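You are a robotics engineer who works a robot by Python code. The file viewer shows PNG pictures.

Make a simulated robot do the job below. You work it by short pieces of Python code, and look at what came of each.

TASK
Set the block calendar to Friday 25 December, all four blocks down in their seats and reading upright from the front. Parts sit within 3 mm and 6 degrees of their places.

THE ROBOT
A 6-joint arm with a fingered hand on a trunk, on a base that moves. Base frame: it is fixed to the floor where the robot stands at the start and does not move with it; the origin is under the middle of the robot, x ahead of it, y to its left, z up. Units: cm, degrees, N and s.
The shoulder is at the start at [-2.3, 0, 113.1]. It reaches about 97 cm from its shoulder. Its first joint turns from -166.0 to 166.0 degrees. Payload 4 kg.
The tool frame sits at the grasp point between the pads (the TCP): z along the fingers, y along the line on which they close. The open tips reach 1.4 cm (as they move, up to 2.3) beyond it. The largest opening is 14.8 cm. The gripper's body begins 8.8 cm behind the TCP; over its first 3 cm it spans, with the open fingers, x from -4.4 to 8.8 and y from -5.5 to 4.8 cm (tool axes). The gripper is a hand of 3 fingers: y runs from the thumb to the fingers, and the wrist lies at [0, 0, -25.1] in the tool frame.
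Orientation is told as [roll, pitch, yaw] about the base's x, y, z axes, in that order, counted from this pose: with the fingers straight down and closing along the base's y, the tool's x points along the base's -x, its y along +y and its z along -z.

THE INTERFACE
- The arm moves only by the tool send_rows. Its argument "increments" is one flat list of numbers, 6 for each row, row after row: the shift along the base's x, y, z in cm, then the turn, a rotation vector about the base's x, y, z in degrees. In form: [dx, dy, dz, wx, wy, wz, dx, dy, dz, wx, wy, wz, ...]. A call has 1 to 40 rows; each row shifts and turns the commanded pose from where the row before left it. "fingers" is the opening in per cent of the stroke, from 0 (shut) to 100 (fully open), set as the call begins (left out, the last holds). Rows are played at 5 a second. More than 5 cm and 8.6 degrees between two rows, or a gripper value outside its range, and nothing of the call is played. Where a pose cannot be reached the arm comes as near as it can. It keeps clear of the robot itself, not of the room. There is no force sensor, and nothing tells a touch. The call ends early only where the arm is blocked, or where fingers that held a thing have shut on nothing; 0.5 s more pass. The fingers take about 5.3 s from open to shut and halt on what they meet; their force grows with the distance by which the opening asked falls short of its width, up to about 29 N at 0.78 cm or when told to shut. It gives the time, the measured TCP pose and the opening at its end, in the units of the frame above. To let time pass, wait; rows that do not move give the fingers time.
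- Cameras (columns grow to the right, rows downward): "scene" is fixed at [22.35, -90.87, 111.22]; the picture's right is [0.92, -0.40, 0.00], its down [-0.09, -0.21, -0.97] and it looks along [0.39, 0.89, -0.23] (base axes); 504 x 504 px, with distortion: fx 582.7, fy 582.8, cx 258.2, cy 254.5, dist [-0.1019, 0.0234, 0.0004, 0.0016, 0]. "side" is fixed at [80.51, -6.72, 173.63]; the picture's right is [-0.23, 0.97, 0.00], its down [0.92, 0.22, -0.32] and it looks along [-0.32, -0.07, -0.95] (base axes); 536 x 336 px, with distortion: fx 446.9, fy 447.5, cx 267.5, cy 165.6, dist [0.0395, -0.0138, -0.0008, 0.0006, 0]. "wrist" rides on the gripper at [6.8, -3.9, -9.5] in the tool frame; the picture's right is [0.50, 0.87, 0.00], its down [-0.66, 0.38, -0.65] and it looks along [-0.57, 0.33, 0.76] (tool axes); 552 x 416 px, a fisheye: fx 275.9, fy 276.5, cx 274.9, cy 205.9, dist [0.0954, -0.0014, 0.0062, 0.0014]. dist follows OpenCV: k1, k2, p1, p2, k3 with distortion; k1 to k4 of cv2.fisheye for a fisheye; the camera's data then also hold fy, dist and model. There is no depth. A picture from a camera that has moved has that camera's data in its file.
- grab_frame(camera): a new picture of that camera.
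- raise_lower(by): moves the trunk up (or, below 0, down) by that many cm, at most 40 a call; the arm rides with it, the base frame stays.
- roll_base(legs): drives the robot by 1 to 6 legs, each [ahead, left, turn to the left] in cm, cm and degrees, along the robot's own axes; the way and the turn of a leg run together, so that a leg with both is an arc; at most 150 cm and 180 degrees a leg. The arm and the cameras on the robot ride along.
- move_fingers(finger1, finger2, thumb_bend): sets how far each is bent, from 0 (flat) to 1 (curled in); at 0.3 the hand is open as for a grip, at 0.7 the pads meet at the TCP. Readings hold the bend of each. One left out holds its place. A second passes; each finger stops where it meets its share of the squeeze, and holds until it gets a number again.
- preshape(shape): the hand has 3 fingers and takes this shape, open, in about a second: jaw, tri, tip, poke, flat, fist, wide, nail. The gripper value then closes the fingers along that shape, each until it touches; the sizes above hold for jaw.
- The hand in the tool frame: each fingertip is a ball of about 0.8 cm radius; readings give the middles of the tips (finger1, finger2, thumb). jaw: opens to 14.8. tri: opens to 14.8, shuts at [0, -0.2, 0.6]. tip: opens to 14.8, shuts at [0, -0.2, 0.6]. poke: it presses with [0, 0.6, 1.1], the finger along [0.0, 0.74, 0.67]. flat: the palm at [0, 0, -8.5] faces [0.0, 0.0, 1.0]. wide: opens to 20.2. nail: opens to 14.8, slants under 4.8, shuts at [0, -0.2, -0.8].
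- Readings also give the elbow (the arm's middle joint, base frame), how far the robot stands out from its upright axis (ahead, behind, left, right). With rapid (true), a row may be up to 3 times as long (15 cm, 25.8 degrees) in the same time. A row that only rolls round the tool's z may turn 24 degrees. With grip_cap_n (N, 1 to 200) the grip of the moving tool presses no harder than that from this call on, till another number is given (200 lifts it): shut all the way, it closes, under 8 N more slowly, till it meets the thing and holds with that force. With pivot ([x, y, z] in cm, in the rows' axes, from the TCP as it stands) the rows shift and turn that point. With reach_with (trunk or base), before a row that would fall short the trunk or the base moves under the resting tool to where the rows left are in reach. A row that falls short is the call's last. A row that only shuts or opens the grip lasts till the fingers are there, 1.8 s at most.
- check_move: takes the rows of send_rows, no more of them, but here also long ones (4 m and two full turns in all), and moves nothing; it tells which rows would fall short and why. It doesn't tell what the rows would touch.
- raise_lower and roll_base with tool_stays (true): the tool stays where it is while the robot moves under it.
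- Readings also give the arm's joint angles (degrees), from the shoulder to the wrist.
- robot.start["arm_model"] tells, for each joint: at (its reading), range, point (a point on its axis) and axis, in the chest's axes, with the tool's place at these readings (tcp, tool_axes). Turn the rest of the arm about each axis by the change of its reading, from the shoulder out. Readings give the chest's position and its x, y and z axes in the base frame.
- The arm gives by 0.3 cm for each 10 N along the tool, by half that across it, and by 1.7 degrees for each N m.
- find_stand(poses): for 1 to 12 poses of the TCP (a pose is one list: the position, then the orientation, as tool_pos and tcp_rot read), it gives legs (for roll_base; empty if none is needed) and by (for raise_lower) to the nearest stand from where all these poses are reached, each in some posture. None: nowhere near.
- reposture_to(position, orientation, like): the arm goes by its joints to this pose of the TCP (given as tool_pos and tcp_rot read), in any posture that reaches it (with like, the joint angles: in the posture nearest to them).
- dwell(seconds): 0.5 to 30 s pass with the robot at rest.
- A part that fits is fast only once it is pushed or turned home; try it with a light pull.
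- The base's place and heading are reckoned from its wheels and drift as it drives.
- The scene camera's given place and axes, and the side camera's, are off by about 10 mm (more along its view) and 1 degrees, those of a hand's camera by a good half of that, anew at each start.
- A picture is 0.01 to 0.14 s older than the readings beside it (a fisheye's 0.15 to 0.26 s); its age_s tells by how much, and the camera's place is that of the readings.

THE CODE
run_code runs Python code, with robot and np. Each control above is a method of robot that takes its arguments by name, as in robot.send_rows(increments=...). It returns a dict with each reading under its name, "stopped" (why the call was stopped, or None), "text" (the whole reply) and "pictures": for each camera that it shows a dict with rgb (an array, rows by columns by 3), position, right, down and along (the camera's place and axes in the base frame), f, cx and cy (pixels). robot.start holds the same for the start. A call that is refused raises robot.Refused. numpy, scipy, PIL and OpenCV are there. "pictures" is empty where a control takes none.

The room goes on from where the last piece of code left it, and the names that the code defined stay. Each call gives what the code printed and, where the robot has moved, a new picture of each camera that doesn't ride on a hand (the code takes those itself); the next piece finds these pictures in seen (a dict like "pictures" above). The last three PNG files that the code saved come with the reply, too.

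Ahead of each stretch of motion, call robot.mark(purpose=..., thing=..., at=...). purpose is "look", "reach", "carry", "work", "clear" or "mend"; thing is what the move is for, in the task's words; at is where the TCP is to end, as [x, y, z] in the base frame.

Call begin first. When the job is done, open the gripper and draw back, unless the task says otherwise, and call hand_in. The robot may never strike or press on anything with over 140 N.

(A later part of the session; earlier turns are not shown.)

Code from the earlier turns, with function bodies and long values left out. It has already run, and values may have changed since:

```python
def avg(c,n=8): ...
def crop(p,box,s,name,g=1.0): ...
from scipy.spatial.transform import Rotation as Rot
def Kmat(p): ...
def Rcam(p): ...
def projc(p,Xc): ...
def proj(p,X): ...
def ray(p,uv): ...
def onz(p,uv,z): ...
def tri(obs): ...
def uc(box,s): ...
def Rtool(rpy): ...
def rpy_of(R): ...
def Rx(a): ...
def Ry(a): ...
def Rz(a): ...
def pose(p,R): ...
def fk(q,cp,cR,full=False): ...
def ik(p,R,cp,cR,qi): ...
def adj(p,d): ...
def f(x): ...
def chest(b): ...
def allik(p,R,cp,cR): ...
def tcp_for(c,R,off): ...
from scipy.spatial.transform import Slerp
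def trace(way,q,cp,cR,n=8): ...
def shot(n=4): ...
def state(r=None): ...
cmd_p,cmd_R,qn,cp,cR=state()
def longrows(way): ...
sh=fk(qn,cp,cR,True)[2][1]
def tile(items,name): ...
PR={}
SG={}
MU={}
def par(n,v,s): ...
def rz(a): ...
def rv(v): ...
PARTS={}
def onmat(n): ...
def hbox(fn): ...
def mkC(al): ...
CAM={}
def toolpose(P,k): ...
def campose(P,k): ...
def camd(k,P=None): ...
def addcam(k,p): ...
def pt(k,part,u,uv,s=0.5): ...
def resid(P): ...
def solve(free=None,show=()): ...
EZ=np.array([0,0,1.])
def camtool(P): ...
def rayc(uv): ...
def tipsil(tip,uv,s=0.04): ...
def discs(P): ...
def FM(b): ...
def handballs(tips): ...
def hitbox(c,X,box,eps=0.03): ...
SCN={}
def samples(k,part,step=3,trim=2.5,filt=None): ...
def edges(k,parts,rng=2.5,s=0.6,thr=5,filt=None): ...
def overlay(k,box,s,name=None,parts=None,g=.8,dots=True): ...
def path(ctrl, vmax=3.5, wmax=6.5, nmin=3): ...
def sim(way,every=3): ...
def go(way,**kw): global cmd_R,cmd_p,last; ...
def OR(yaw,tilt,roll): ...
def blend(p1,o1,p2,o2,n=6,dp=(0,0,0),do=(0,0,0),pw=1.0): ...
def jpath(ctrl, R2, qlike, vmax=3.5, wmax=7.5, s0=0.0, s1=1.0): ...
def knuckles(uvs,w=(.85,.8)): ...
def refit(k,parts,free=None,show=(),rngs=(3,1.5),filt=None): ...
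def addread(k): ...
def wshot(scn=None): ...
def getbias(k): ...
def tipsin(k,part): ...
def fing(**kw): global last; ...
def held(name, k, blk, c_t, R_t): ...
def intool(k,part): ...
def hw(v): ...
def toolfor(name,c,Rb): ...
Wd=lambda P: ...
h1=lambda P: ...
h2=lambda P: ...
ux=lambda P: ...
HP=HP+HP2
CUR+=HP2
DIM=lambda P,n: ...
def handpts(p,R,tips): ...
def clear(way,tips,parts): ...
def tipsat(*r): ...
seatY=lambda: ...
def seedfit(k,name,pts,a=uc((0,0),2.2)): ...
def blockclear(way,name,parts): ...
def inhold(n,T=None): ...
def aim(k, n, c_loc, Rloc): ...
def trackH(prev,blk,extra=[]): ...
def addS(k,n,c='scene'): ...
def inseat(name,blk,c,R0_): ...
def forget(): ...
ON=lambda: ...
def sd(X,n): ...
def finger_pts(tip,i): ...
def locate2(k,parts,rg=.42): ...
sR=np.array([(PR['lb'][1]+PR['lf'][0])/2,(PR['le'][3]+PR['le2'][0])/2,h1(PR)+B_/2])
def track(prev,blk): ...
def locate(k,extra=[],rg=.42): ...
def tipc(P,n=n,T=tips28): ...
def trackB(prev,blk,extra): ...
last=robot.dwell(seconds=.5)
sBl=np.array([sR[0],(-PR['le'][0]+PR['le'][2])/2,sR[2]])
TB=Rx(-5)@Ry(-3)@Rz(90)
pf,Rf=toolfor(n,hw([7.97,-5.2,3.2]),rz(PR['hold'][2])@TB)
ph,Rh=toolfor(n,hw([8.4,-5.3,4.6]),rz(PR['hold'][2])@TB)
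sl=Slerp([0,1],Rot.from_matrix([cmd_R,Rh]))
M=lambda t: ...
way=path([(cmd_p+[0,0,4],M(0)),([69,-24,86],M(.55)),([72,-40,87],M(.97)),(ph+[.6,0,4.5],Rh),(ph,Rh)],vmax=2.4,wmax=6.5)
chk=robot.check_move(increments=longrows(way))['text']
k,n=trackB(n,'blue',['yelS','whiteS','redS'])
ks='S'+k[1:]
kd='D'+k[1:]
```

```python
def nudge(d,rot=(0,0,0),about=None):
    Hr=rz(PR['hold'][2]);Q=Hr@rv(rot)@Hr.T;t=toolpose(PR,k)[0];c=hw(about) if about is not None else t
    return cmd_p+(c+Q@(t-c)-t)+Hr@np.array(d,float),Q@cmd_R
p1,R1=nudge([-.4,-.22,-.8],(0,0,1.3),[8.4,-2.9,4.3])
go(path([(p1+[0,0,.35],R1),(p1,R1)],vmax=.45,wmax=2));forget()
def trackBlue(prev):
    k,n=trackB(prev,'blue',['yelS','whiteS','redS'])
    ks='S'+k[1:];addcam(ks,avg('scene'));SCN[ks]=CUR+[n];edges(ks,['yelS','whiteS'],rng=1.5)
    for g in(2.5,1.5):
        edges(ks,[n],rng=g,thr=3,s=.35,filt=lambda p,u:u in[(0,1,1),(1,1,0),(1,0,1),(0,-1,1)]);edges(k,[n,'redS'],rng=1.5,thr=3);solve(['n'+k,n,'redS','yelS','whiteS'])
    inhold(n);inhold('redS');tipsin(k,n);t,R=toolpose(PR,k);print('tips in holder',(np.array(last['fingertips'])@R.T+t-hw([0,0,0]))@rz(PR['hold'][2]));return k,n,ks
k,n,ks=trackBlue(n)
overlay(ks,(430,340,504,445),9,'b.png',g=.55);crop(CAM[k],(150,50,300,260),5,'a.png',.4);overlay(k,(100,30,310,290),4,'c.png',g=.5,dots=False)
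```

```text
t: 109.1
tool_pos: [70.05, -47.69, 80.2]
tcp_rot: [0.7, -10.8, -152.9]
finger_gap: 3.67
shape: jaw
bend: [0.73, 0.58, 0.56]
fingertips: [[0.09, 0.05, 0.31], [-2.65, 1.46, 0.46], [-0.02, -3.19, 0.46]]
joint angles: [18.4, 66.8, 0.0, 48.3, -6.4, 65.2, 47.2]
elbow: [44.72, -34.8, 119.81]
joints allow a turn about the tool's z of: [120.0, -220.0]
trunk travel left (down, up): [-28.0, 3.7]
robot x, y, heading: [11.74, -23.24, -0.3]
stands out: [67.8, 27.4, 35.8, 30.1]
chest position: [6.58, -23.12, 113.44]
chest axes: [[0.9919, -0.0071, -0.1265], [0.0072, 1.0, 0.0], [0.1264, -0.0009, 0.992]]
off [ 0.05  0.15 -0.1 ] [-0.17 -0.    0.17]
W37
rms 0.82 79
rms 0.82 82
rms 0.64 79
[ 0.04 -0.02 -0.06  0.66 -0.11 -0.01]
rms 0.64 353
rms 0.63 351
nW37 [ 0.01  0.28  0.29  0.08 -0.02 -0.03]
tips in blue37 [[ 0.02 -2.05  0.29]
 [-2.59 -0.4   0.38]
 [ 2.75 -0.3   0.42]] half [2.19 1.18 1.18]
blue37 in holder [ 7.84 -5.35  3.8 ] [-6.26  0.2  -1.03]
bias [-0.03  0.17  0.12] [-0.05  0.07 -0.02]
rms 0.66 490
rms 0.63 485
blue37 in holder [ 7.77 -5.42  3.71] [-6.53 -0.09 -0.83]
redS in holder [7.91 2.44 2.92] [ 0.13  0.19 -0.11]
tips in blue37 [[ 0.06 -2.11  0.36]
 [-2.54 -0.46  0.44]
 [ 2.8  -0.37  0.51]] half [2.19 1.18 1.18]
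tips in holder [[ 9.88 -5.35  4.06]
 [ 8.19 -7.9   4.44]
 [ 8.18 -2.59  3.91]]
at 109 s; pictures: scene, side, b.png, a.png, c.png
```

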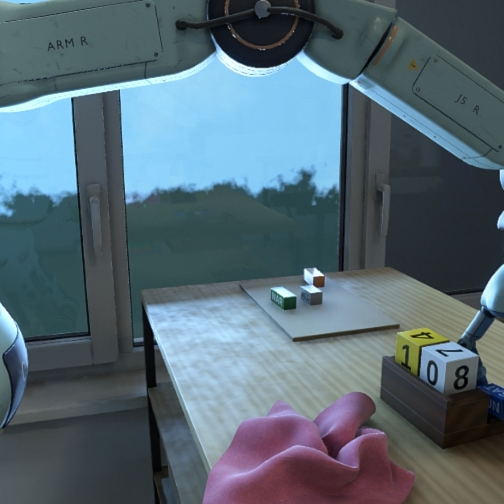

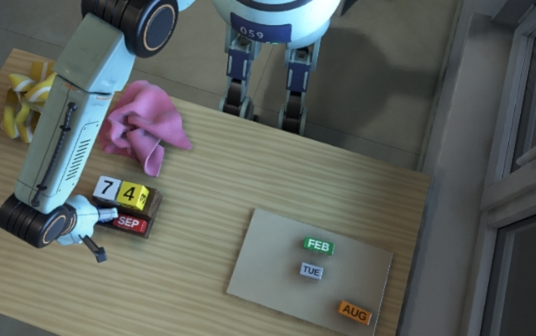

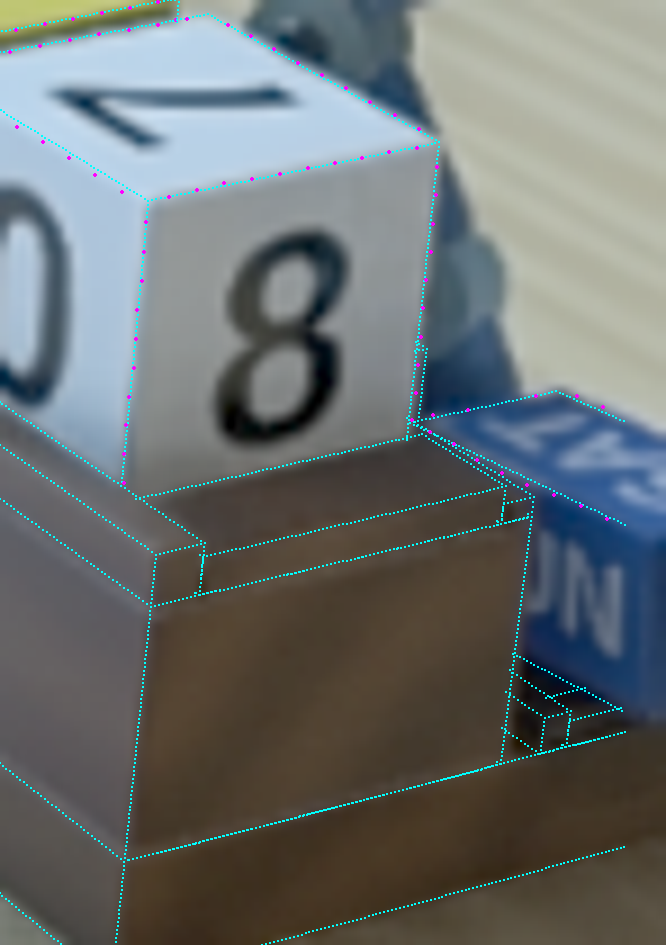

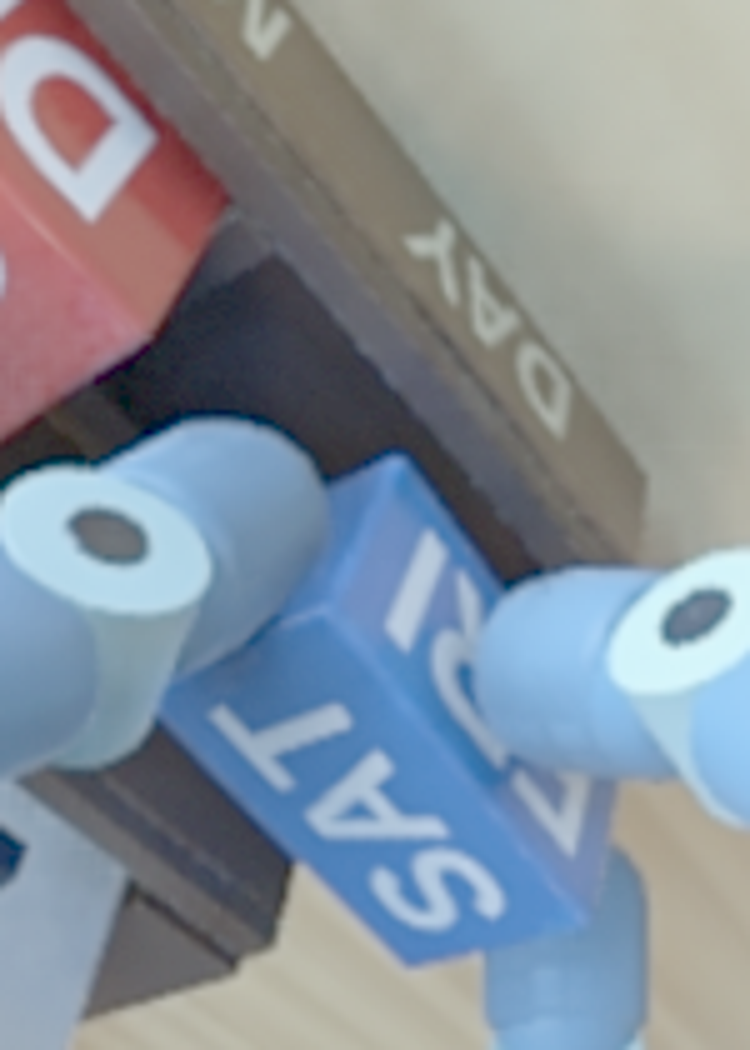

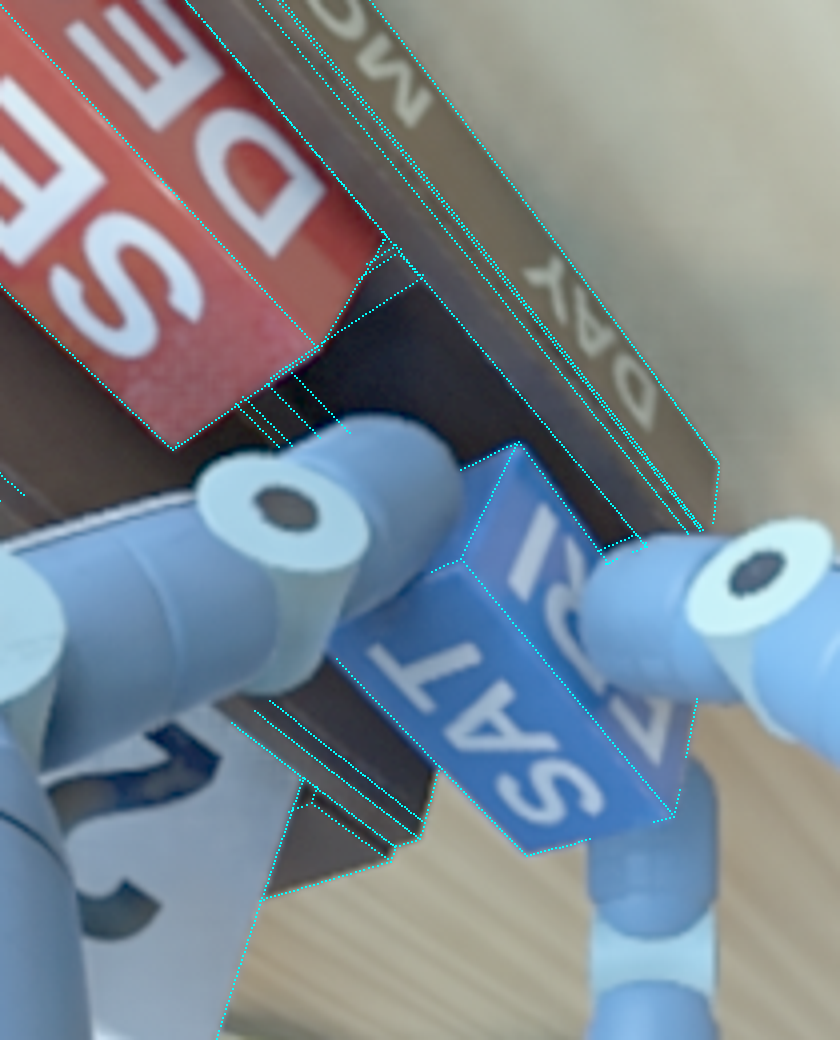

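```python
ex=rz(PR['hold'][2])[:,0];ey=rz(PR['hold'][2])[:,1];p=cmd_p.copy();R=cmd_R
go([(p+ex*.16+ey*.08+EZ*dz,R) for dz in [-.03,-.14,-.3,-.45,-.55]]);forget()
k,n,ks=trackBlue(n)
overlay(ks,(430,340,504,445),9,'b.png',g=.55);crop(CAM[k],(150,50,300,260),5,'a.png',.4)
```

```text
t: 110.4
tool_pos: [70.19, -47.73, 79.88]
tcp_rot: [0.4, -10.8, -153.0]
finger_gap: 3.7
shape: jaw
bend: [0.73, 0.58, 0.56]
fingertips: [[0.09, 0.05, 0.31], [-2.65, 1.46, 0.46], [-0.02, -3.19, 0.46]]
joint angles: [18.4, 67.7, 0.0, 47.2, -6.3, 65.5, 47.1]
elbow: [44.74, -34.88, 119.42]
joints allow a turn about the tool's z of: [120.0, -220.0]
trunk travel left (down, up): [-28.0, 3.7]
robot x, y, heading: [11.74, -23.24, -0.3]
stands out: [67.9, 27.4, 35.9, 30.1]
chest position: [6.53, -23.11, 113.45]
chest axes: [[0.992, -0.0071, -0.1259], [0.0072, 1.0, -0.0001], [0.1259, -0.0008, 0.992]]
off [0.03 0.04 0.13] [0.09 0.13 0.01]
W38
rms 1.18 77
rms 0.78 80
rms 0.63 78
[ 0.04 -0.   -0.1  -0.16  2.71 -0.14]
rms 0.62 342
rms 0.6 337
nW38 [-0.02  0.26  0.11  0.15 -0.05 -0.07]
tips in blue38 [[ 0.05 -2.07  0.18]
 [-2.56 -0.43  0.39]
 [ 2.79 -0.33  0.35]] half [2.19 1.18 1.18]
blue38 in holder [ 7.99 -5.36  3.41] [-5.29 -2.52 -0.63]
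bias [-0.03  0.11  0.27] [ 0.    0.04 -0.  ]
rms 0.6 472
rms 0.6 473
blue38 in holder [ 8.01 -5.35  3.42] [-4.87 -2.64 -0.89]
redS in holder [7.91 2.43 2.93] [ 0.13  0.57 -0.11]
tips in blue38 [[ 0.03 -2.05  0.15]
 [-2.58 -0.42  0.38]
 [ 2.76 -0.3   0.31]] half [2.19 1.18 1.18]
tips in holder [[10.04 -5.33  3.66]
 [ 8.35 -7.89  4.03]
 [ 8.35 -2.57  3.51]]
at 110 s; pictures: scene, side, b.png, a.png
```

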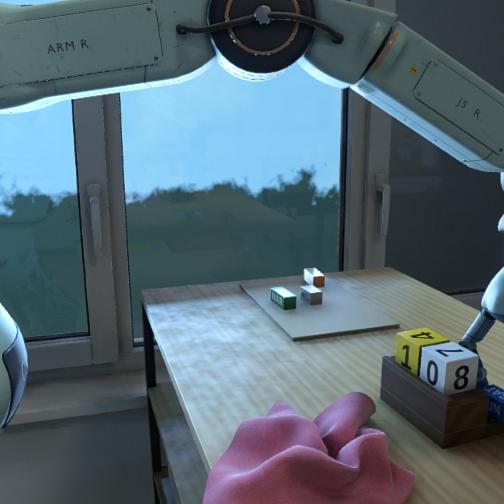

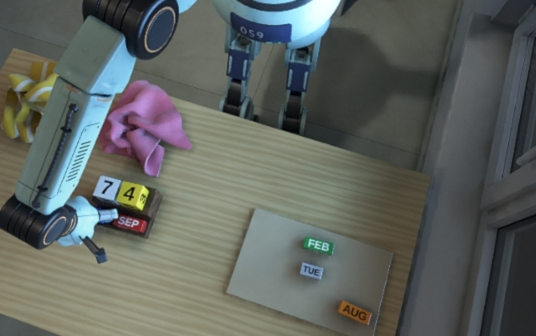

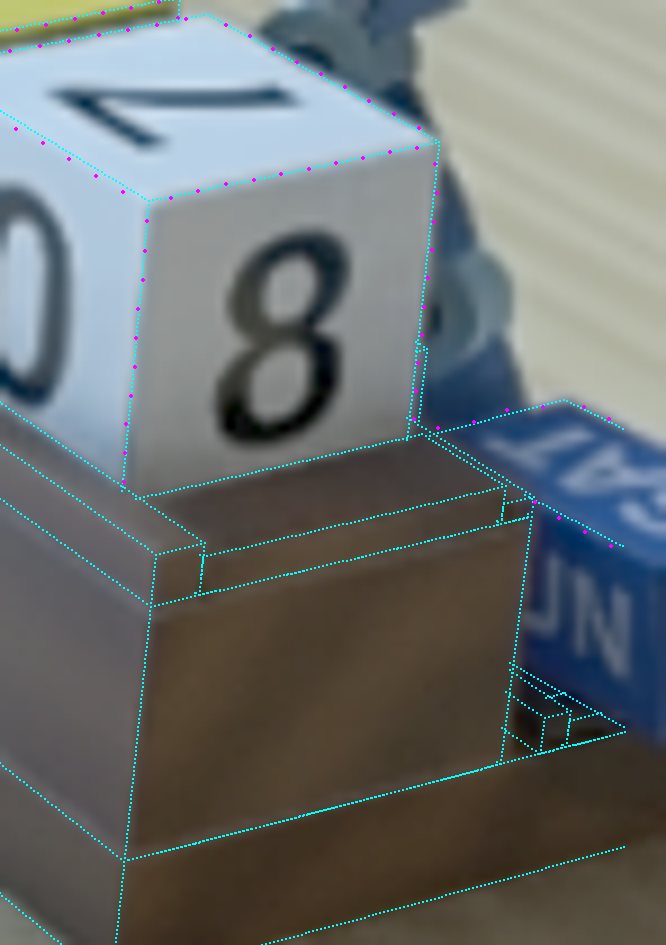

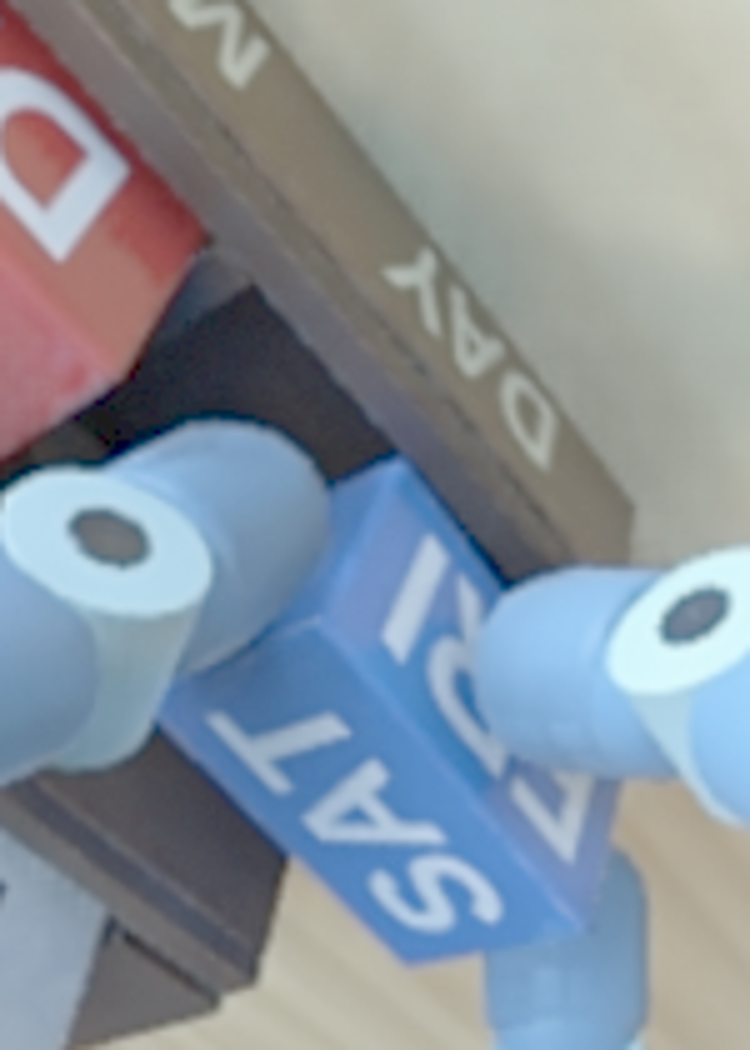

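```python
p=cmd_p.copy();R=cmd_R
go([(p+ex*dx+ey*dy+EZ*dz,R) for dx,dy,dz in [(-.03,0,.2),(-.11,.03,.3),(-.14,.06,.22),(-.14,.06,.1),(-.14,.06,.03)]]);forget()
k,n,ks=trackBlue(n)
overlay(ks,(430,340,504,445),9,'b.png',g=.55);crop(CAM[k],(150,50,300,260),5,'a.png',.4)
```

```text
t: 111.7
tool_pos: [70.18, -47.49, 79.85]
tcp_rot: [0.7, -10.7, -152.9]
finger_gap: 3.7
shape: jaw
bend: [0.73, 0.58, 0.56]
fingertips: [[0.06, 0.04, 0.31], [-2.63, 1.57, 0.52], [-0.02, -3.19, 0.46]]
joint angles: [18.3, 67.4, 0.0, 47.8, -6.5, 65.2, 47.3]
elbow: [44.37, -34.64, 119.45]
joints allow a turn about the tool's z of: [120.0, -220.0]
trunk travel left (down, up): [-28.0, 3.7]
robot x, y, heading: [11.74, -23.24, -0.3]
stands out: [67.9, 27.4, 35.8, 30.0]
chest position: [6.57, -23.12, 113.44]
chest axes: [[0.992, -0.0072, -0.1263], [0.0072, 1.0, 0.0], [0.1263, -0.0009, 0.992]]
off [0.16 0.21 0.07] [-0.13 -0.09  0.17]
W39
rms 0.74 85
rms 0.8 82
rms 0.63 83
[-0.03  0.03  0.01  1.17 -3.9  -0.09]
rms 0.62 332
rms 0.57 334
nW39 [ 0.01  0.15  0.05  0.07 -0.12 -0.01]
tips in blue39 [[ 0.06 -2.01  0.31]
 [-2.62 -0.46  0.31]
 [ 2.8  -0.3   0.39]] half [2.19 1.18 1.18]
blue39 in holder [ 7.94 -5.27  3.29] [-6.    1.29 -0.99]
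bias [0.05 0.16 0.1 ] [-0.14  0.02  0.05]
rms 0.58 469
rms 0.57 470
blue39 in holder [ 7.97 -5.24  3.31] [-5.5   1.1  -1.18]
redS in holder [7.92 2.45 2.94] [ 0.1   0.44 -0.1 ]
tips in blue39 [[ 0.04 -1.98  0.26]
 [-2.65 -0.44  0.29]
 [ 2.77 -0.26  0.33]] half [2.19 1.18 1.18]
tips in holder [[ 9.96 -5.22  3.53]
 [ 8.37 -7.86  3.85]
 [ 8.29 -2.45  3.37]]
at 112 s; pictures: scene, side, b.png, a.png
```

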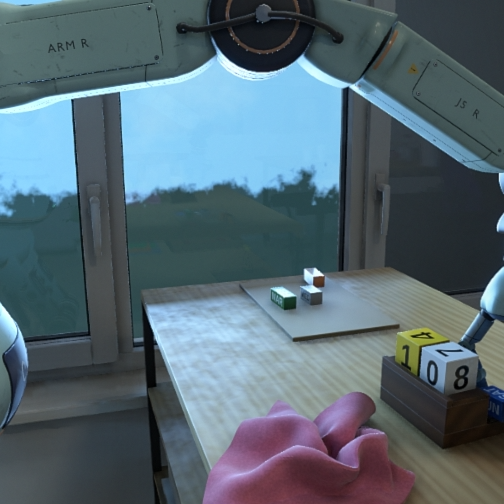

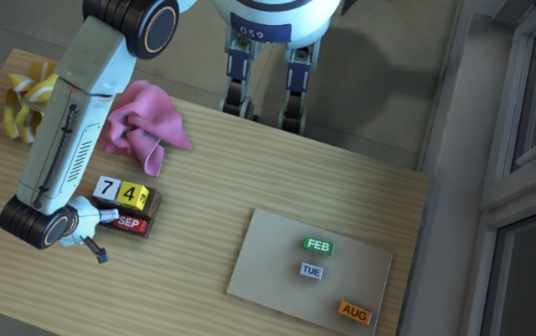

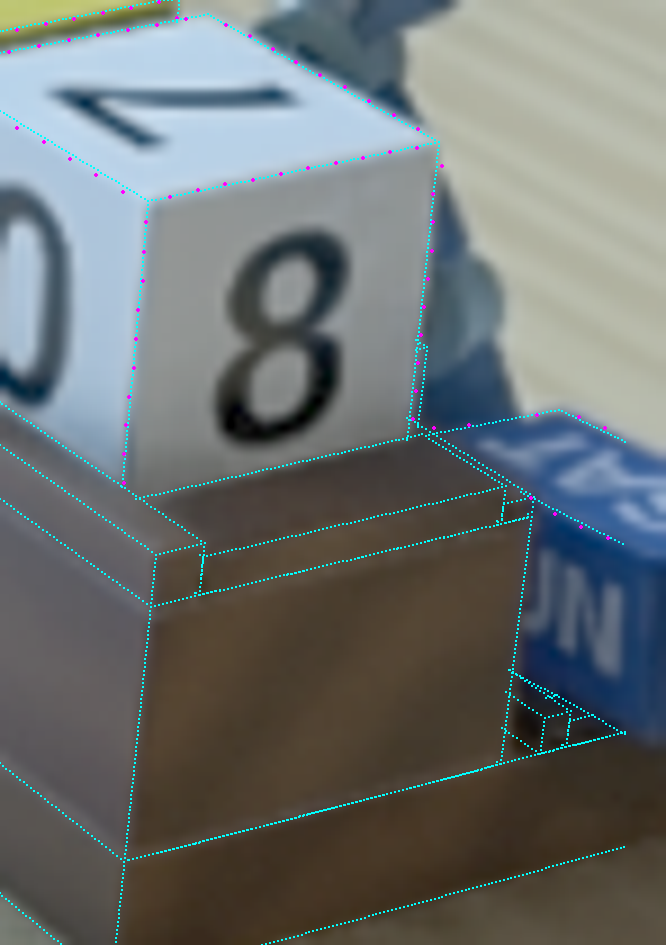

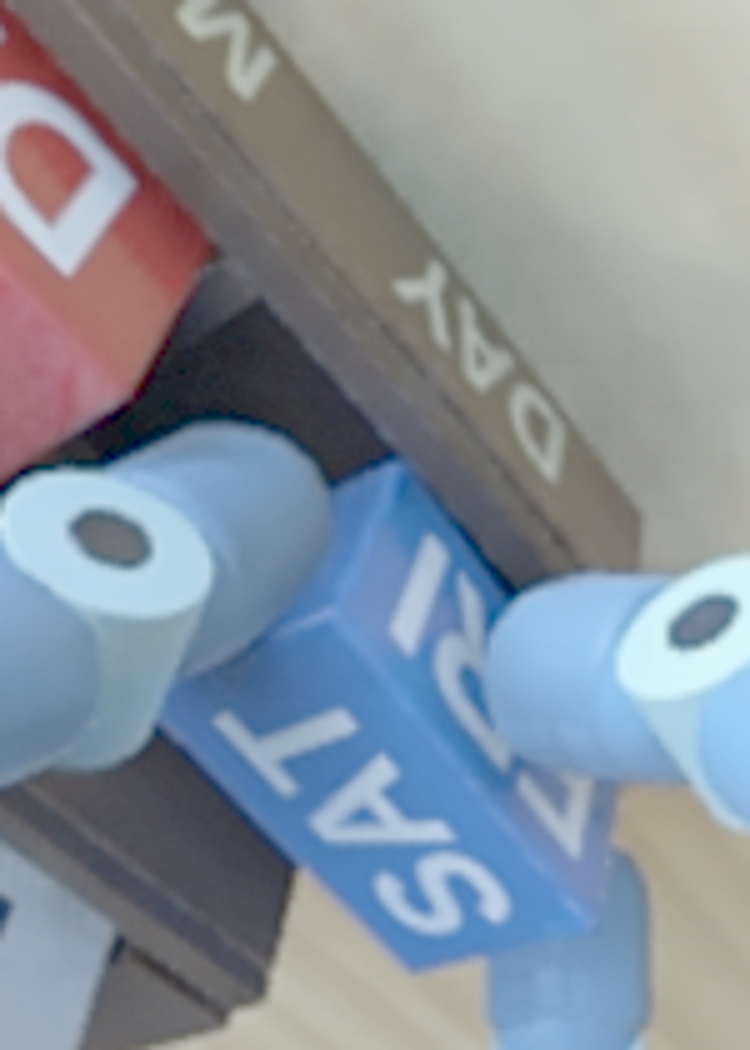

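```python
robot.mark(purpose='clear',thing='Friday weekday block',at=[float(v) for v in cmd_p])
go([(cmd_p,cmd_R)],fingers=40);last=robot.dwell(seconds=.5);forget()
k,n,ks=trackBlue(n)
overlay(ks,(430,340,504,445),9,'b.png',g=.55);crop(CAM[k],(130,50,300,270),5,'a.png',.4);overlay(k,(100,30,310,290),4,'c.png',g=.5,dots=False)
```

```text
t: 112.9
tool_pos: [70.17, -47.48, 79.82]
tcp_rot: [0.6, -10.7, -153.0]
finger_gap: 6.44
shape: jaw
bend: [0.55, 0.53, 0.51]
fingertips: [[3.11, 1.84, 0.61], [-3.38, 1.9, 0.59], [-0.03, -4.31, 0.54]]
joint angles: [18.3, 67.4, 0.0, 47.8, -6.4, 65.1, 47.2]
elbow: [44.37, -34.64, 119.45]
joints allow a turn about the tool's z of: [120.0, -220.0]
trunk travel left (down, up): [-28.0, 3.7]
robot x, y, heading: [11.74, -23.24, -0.3]
stands out: [67.9, 27.4, 35.8, 30.3]
chest position: [6.57, -23.12, 113.44]
chest axes: [[0.992, -0.0071, -0.1263], [0.0072, 1.0, 0.0], [0.1263, -0.0009, 0.992]]
off [0.15 0.22 0.04] [-0.04 -0.05  0.05]
W40
rms 1.15 115
rms 0.75 123
rms 0.69 118
[ 0.13 -0.17 -0.02 -1.57 -0.98  0.11]
rms 0.71 336
rms 0.6 354
nW40 [-0.03 -0.01  0.03 -0.07 -0.13 -0.2 ]
tips in blue40 [[-0.05 -5.43 -0.59]
 [-3.58  0.01  0.17]
 [ 3.51  0.34  0.41]] half [2.19 1.18 1.18]
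blue40 in holder [ 7.98 -5.17  3.27] [-7.43  1.12 -1.24]
bias [0.02 0.01 0.06] [-0.18 -0.01 -0.15]
rms 0.61 488
rms 0.62 491
blue40 in holder [ 7.99 -5.15  3.3 ] [-7.36  1.12 -1.29]
redS in holder [7.88 2.61 2.92] [0.04 0.47 0.1 ]
tips in blue40 [[-0.06 -5.42 -0.6 ]
 [-3.58  0.01  0.16]
 [ 3.5   0.35  0.39]] half [2.19 1.18 1.18]
tips in holder [[13.4  -5.41  2.61]
 [ 7.91 -8.68  3.92]
 [ 7.71 -1.62  3.25]]
at 113 s; pictures: scene, side, b.png, a.png, c.png
```

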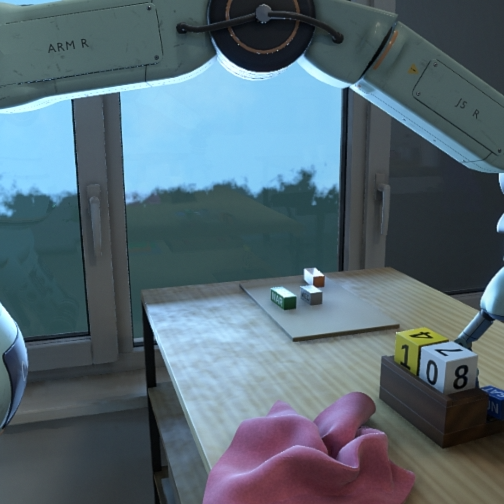

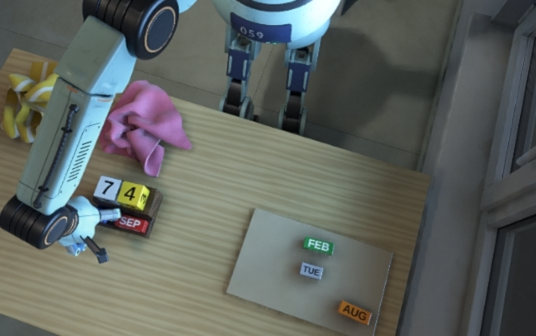

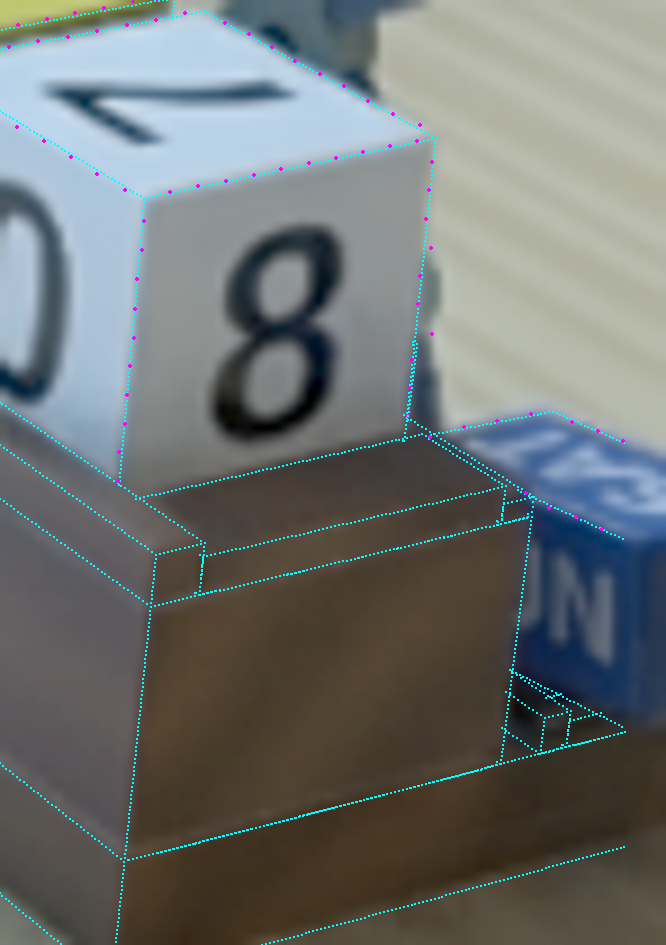

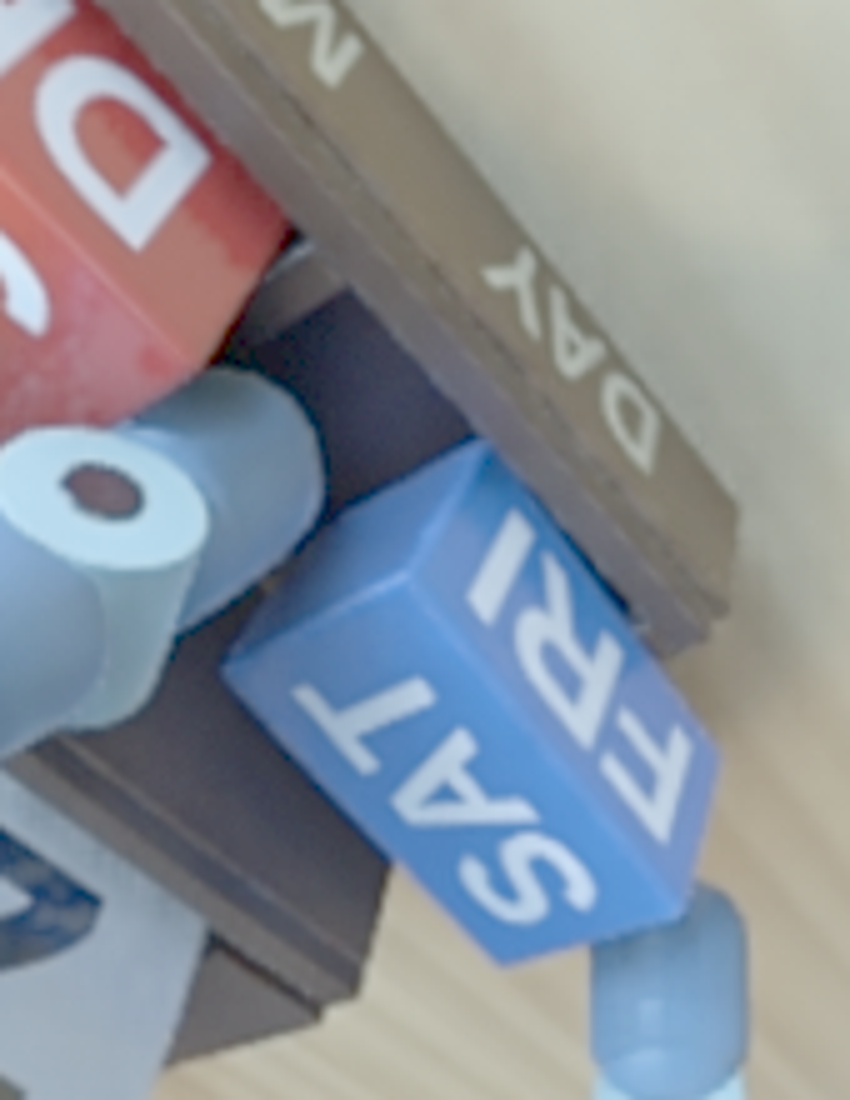

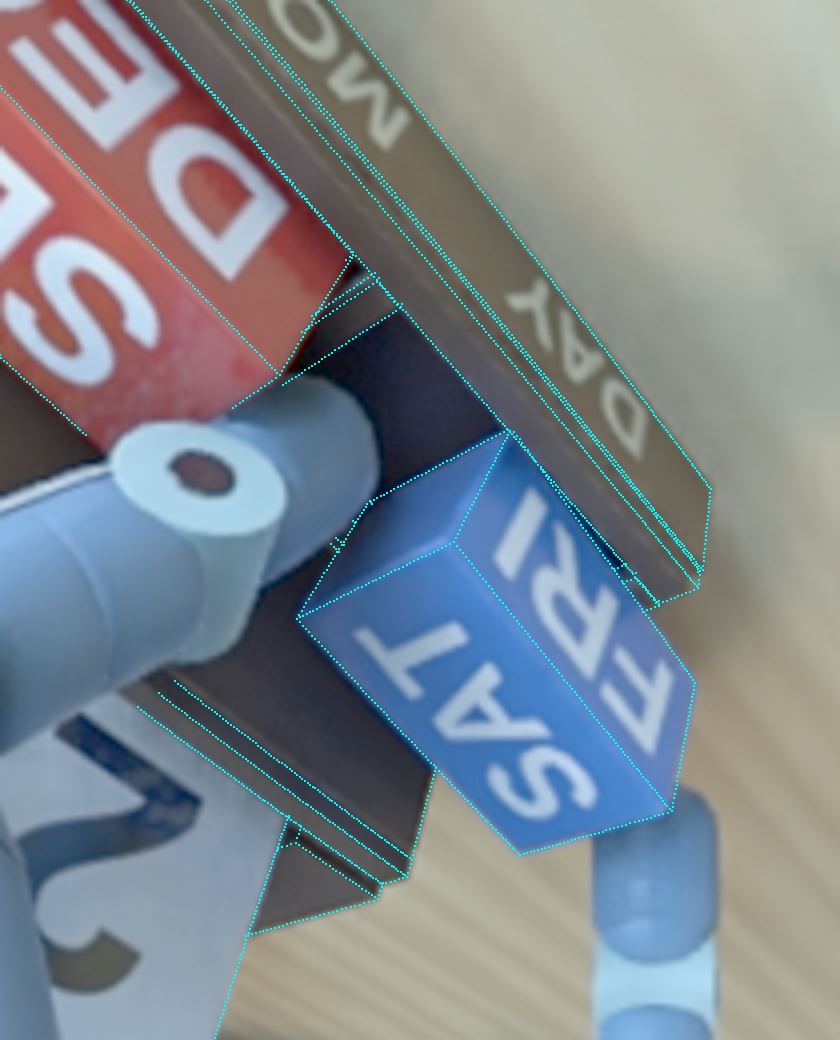

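```python
c_b=(PARTS[n](PR)[0]-hw([0,0,0]))@rz(PR['hold'][2]);R_b=rz(PR['hold'][2]).T@PARTS[n](PR)[1]
kd='D'+k[1:];addcam(kd,avg('side'));SCN[kd]=CUR+[n]
MU['hold'][:]=PR['hold'];SG['hold'][:]=(.15,.3,1);SG['n'+k][:3]=.25
for g in(1.5,1):
    edges(ks,HP,rng=g,thr=3,s=1.2);edges(ks,['yelS','whiteS'],rng=1.5);edges(kd,['yelS','whiteS'],rng=1.5);solve(['hold','n'+k,n,'yelS','whiteS','redS'],show=['hold'])
for x in[n,'redS','yelS','whiteS']:inhold(x)
inseat('blueS','blue',c_b,R_b)
Hr=rz(PR['hold'][2]);t,Rt=toolpose(PR,k);tp2=np.array(last['fingertips'][1]);f0=(t+Rt@tp2-hw([0,0,0]))@Hr;print(f0)
def pose2(f,roll,pitch,yaw):
    R=Hr@Rz(yaw)@Rx(roll)@Ry(pitch)@Hr.T@Rt;return hw(f)-R@tp2,R
def tocmd(P_): return P_[0]-t+cmd_p,P_[1]@Rt.T@cmd_R
wp=[pose2((7.95,f0[1]-.05,3.85),7,-1,-1),pose2((7.98,-8.6,3.5),9,-3,-15),pose2((7.98,-8.4,3.35),8,-4,-27),pose2((7.97,-7.6,3.3),8,-4,-27),pose2((7.93,-6.25,3.2),8,-4,-27)]
way=path([tocmd(w) for w in wp],vmax=.45,wmax=4);sim(way,3)
real=[(p-cmd_p+t,R@cmd_R.T@Rt) for p,R in way]
for i in range(0,len(way),2): print(i,((np.array(last['fingertips'])@real[i][1].T+real[i][0]-hw([0,0,0]))@Hr)[1:].ravel(),[round(float((sd(B[:,:3],x)-B[:,3]).min()),2) for B in [handpts(*real[i],last['fingertips'])] for x in['redS','blueS','hriser','whiteS','lL','lfront']])
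clear(real,tipsat(3.76),CUR)
print(robot.check_move(increments=longrows(way))['text'])
```

```text
rms 0.55 774
hold [ 60.34 -41.93  -1.62] +- [0.02 0.02 0.12]
rms 0.53 757
hold [ 60.34 -41.92  -1.6 ] +- [0.02 0.02 0.12]
blue40 in holder [ 7.95 -5.19  3.27] [-7.4   1.15 -1.48]
redS in holder [7.89 2.58 2.92] [ 0.08  0.48 -0.11]
yelS in holder [2.95 2.45 7.17] [-0.06  0.05  1.08]
whiteS in holder [ 2.99 -2.44  7.18] [-0.13 -0.32 -0.3 ]
[ 7.87 -8.71  3.9 ]
0 [ 70.04 -47.72  79.84] [19. 67. 48. -5. 65. 46.] 0.0
3 [ 70.43 -47.99  80.11] [22. 69. 44.  3. 68. 45.] 0.0
6 [ 71.   -48.4   79.97] [23. 69. 44.  6. 67. 55.] 0.0
9 [ 71.4  -48.24  79.81] [23. 68. 45.  6. 65. 64.] 0.0
12 [ 71.4  -46.98  79.72] [22. 67. 48.  6. 63. 65.] 0.0
14 [ 71.4  -46.61  79.69] [21. 67. 49.  6. 63. 65.] 0.0
rows 15 max step [1. 1. 1. 3. 1. 4.] min|J5| 63.0 err 0.0
0 [ 7.88 -8.72  3.89  7.75 -1.64  3.37] [-0.06, 0.45, 1.15, 1.45, 2.23, 1.2]
2 [ 7.93 -8.74  3.81  8.13 -1.65  3.86] [0.2, 0.39, 1.56, 1.74, 2.2, 1.34]
4 [ 7.95 -8.68  3.63  9.04 -1.67  3.98] [0.29, 0.37, 2.47, 2.71, 2.05, 1.16]
6 [ 7.96 -8.57  3.48  9.99 -1.78  3.88] [0.67, 0.4, 2.4, 3.78, 1.87, 1.05]
8 [ 7.97 -8.35  3.37 10.89 -1.89  3.71] [1.39, 0.17, 2.16, 3.91, 1.63, 1.17]
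10 [ 7.96 -7.44  3.29 11.08 -1.07  3.61] [1.24, -0.74, 1.36, 3.07, 0.88, 1.19]
12 [ 7.94 -6.63  3.23 11.06 -0.26  3.55] [1.17, -1.55, 0.69, 2.34, 0.41, 1.0]
14 [ 7.93 -6.25  3.2  11.05  0.12  3.52] [1.15, -1.8, 0.43, 2.02, 0.34, 0.96]
{'hbase': (0.67, 'f2'), 'hriser': (0.47, 'f2'), 'ufront': (0.44, 'f2'), 'uL': (0.83, 'f2'), 'uM': (1.81, 'th'), 'lback': (0.81, 'f2'), 'lfront': (0.88, 'f2'), 'lL': (0.31, 'f2'), 'lM': (0.76, 'th'), 'yelS': (1.42, 'th'), 'whiteS': (1.49, 'th'), 'redS': (0.3, 'th'), 'table': (1.89, 'f1')}
every row is in reach
fingertips at the last pose, as now bent (base frame): [[74.6, -48.3, 78.7], [68.1, -48.4, 79.0], [71.4, -42.2, 79.3]]
at 113 s; pictures: scene, side
```

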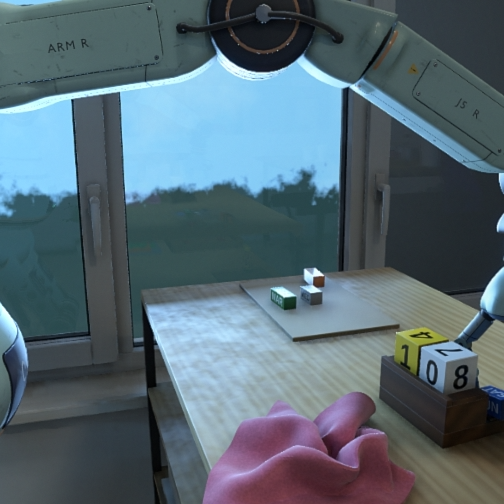

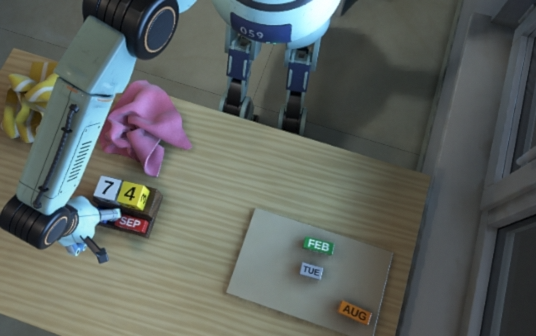

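```python
wp=[pose2(f0+[0,-.3,0],0,0,0),pose2((7.95,f0[1]-.2,3.85),7,-1,-1),pose2((7.98,-8.7,3.5),9,-3,-14),pose2((7.98,-8.45,3.35),8,-4,-24)]
way=[tocmd(pose2(f0+[0,-.2,0],.3,0,0))]+path([tocmd(w) for w in wp],vmax=.45,wmax=4)
robot.mark(purpose='work',thing='Friday weekday block',at=[float(v) for v in tocmd(pose2((7.93,-6.25,3.2),8,-4,-24))[0]])
go(way);forget();CUR.append('blueS')
def look(parts=['yelS','whiteS','redS']):
    k=wshot();locate(k,parts)
    for g in(5,3,1.5): edges(k,['blueS'],rng=g,thr=3);solve(['blueS'])
    for x in['blueS']+parts:inhold(x)
    t,R=toolpose(PR,k);print('tips',(np.array(last['fingertips'])@R.T+t-hw([0,0,0]))@rz(PR['hold'][2]));return k
k=look();overlay(k,(0,0,552,416),2.2,'a.png',dots=False,g=.55)
```

```text
t: 116.0
tool_pos: [71.43, -48.46, 79.66]
tcp_rot: [-4.4, -3.3, -176.3]
finger_gap: 5.85
shape: jaw
bend: [0.54, 0.54, 0.54]
fingertips: [[3.18, 1.75, 0.66], [-3.34, 1.97, 0.57], [0.0, -3.77, 0.6]]
joint angles: [22.7, 68.8, 0.0, 44.8, 6.0, 64.7, 60.7]
elbow: [43.8, -37.37, 118.89]
joints allow a turn about the tool's z of: [110.0, -230.0]
trunk travel left (down, up): [-28.0, 3.7]
robot x, y, heading: [11.75, -23.24, -0.3]
stands out: [69.7, 27.4, 35.9, 32.2]
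chest position: [6.58, -23.11, 113.44]
chest axes: [[0.992, -0.0071, -0.1263], [0.0072, 1.0, -0.0001], [0.1263, -0.0008, 0.992]]
off [ 0.15  0.17 -0.18] [-0.18 -0.08  0.4 ]
W41
rms 0.75 278
rms 0.55 248
nW41 [ 0.04 -0.12  0.07  0.1   0.01  0.24]
rms 0.55 299
rms 0.49 303
rms 0.49 303
blueS in holder [ 7.92 -5.32  3.3 ] [-8.66  0.05 -3.06]
yelS in holder [3.02 2.44 7.18] [0.04 0.27 0.16]
whiteS in holder [ 2.97 -2.51  7.23] [0.18 0.02 0.82]
redS in holder [8.03 2.5  2.97] [ 0.07 -0.03 -0.36]
tips [[14.31 -7.82  2.79]
 [ 7.85 -8.65  3.23]
 [10.66 -2.64  3.47]]
at 116 s; pictures: scene, side, a.png
```

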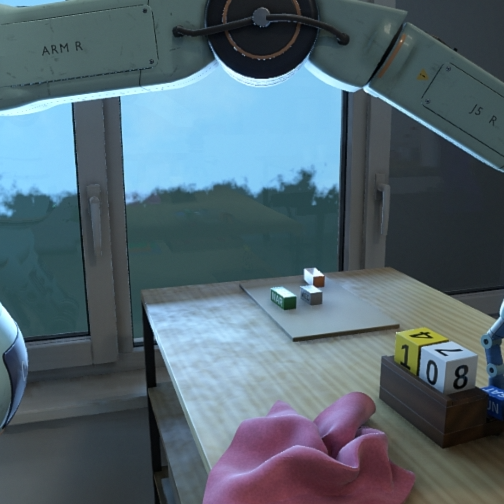

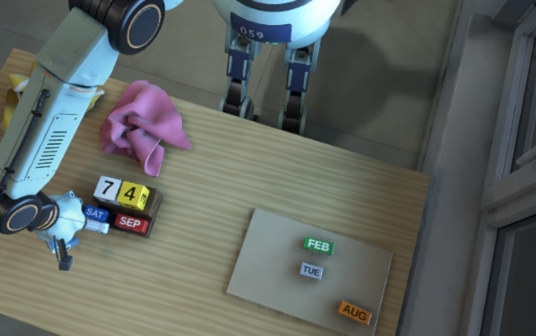

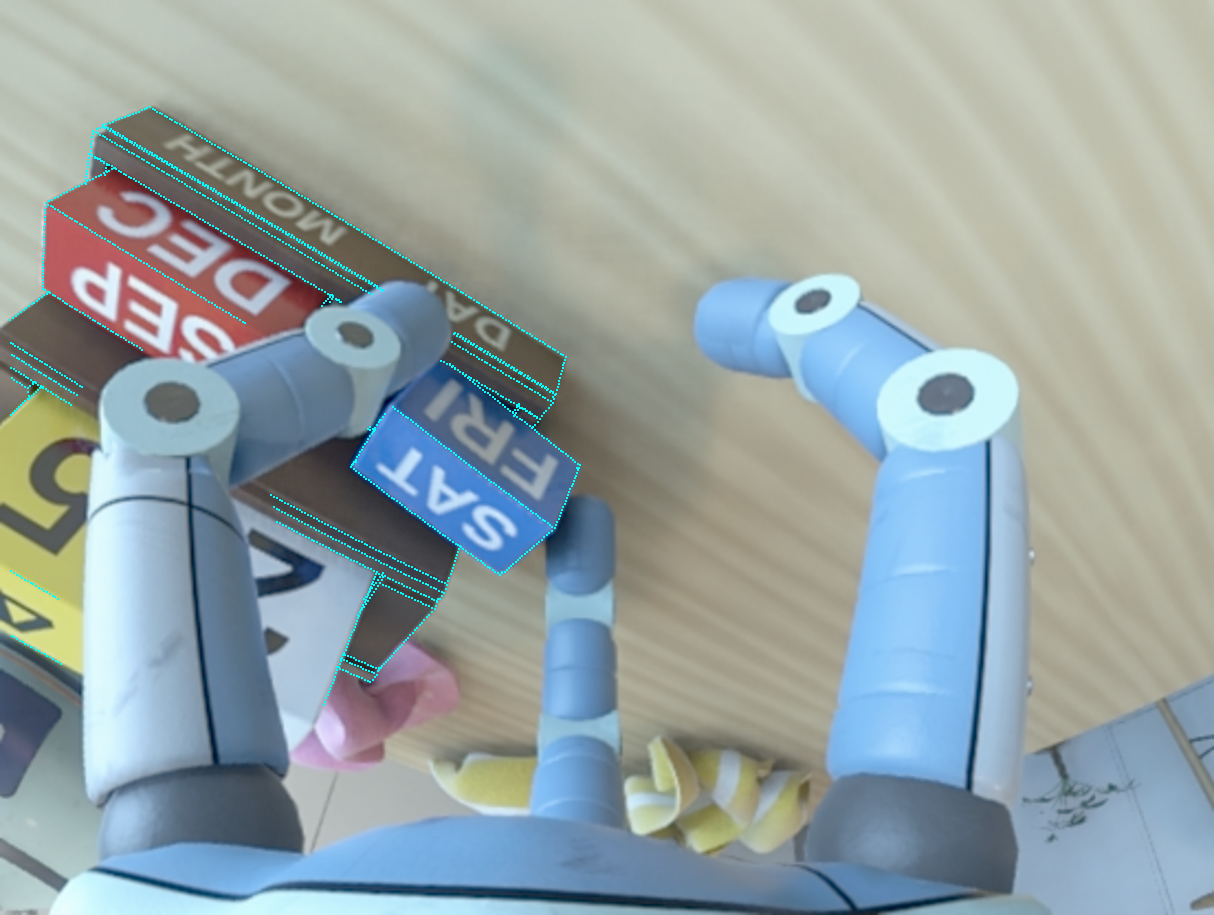

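```python
Hr=rz(PR['hold'][2])
go(path([(cmd_p+Hr@[.15,2.36,-.1],cmd_R)],vmax=.35));forget()
PR['blueS'][:]=0;inseat('blueS','blue',sBl+[0,.05,.1],Rz(90))
k=look();overlay(k,(0,0,552,416),2.2,'a.png',dots=False,g=.55);crop(CAM[k],(140,110,320,290),5.5,'b.png',.45)
crop(avg('scene'),(430,340,504,445),9,'c.png',.55)
```

```text
t: 118.5
tool_pos: [71.64, -46.18, 79.6]
tcp_rot: [-4.4, -3.3, -176.4]
finger_gap: 5.87
shape: jaw
bend: [0.54, 0.54, 0.54]
fingertips: [[3.18, 1.75, 0.66], [-3.32, 2.01, 0.55], [0.0, -3.77, 0.6]]
joint angles: [20.9, 67.1, 0.0, 48.3, 6.0, 62.7, 62.4]
elbow: [43.97, -36.16, 119.89]
joints allow a turn about the tool's z of: [110.0, -230.0]
trunk travel left (down, up): [-28.0, 3.7]
robot x, y, heading: [11.74, -23.24, -0.3]
stands out: [69.9, 27.4, 35.8, 29.9]
chest position: [6.57, -23.13, 113.44]
chest axes: [[0.992, -0.0071, -0.1263], [0.0072, 1.0, 0.0001], [0.1263, -0.001, 0.992]]
off [ 0.14  0.1  -0.14] [-0.18 -0.08  0.3 ]
W42
rms 0.62 344
rms 0.6 334
nW42 [-0.02  0.1   0.17  0.03 -0.06 -0.08]
rms 0.54 401
rms 0.53 400
rms 0.53 399
blueS in holder [ 8.15 -3.31  3.02] [-0.53  0.53  0.63]
yelS in holder [2.95 2.41 7.22] [0.09 0.25 0.36]
whiteS in holder [ 3.02 -2.46  7.21] [0.11 0.1  0.59]
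redS in holder [8.02 2.54 3.  ] [ 0.18  0.04 -0.77]
tips [[14.56 -5.48  2.78]
 [ 8.12 -6.31  3.24]
 [10.94 -0.28  3.45]]
at 118 s; pictures: scene, side, a.png, b.png, c.png
```

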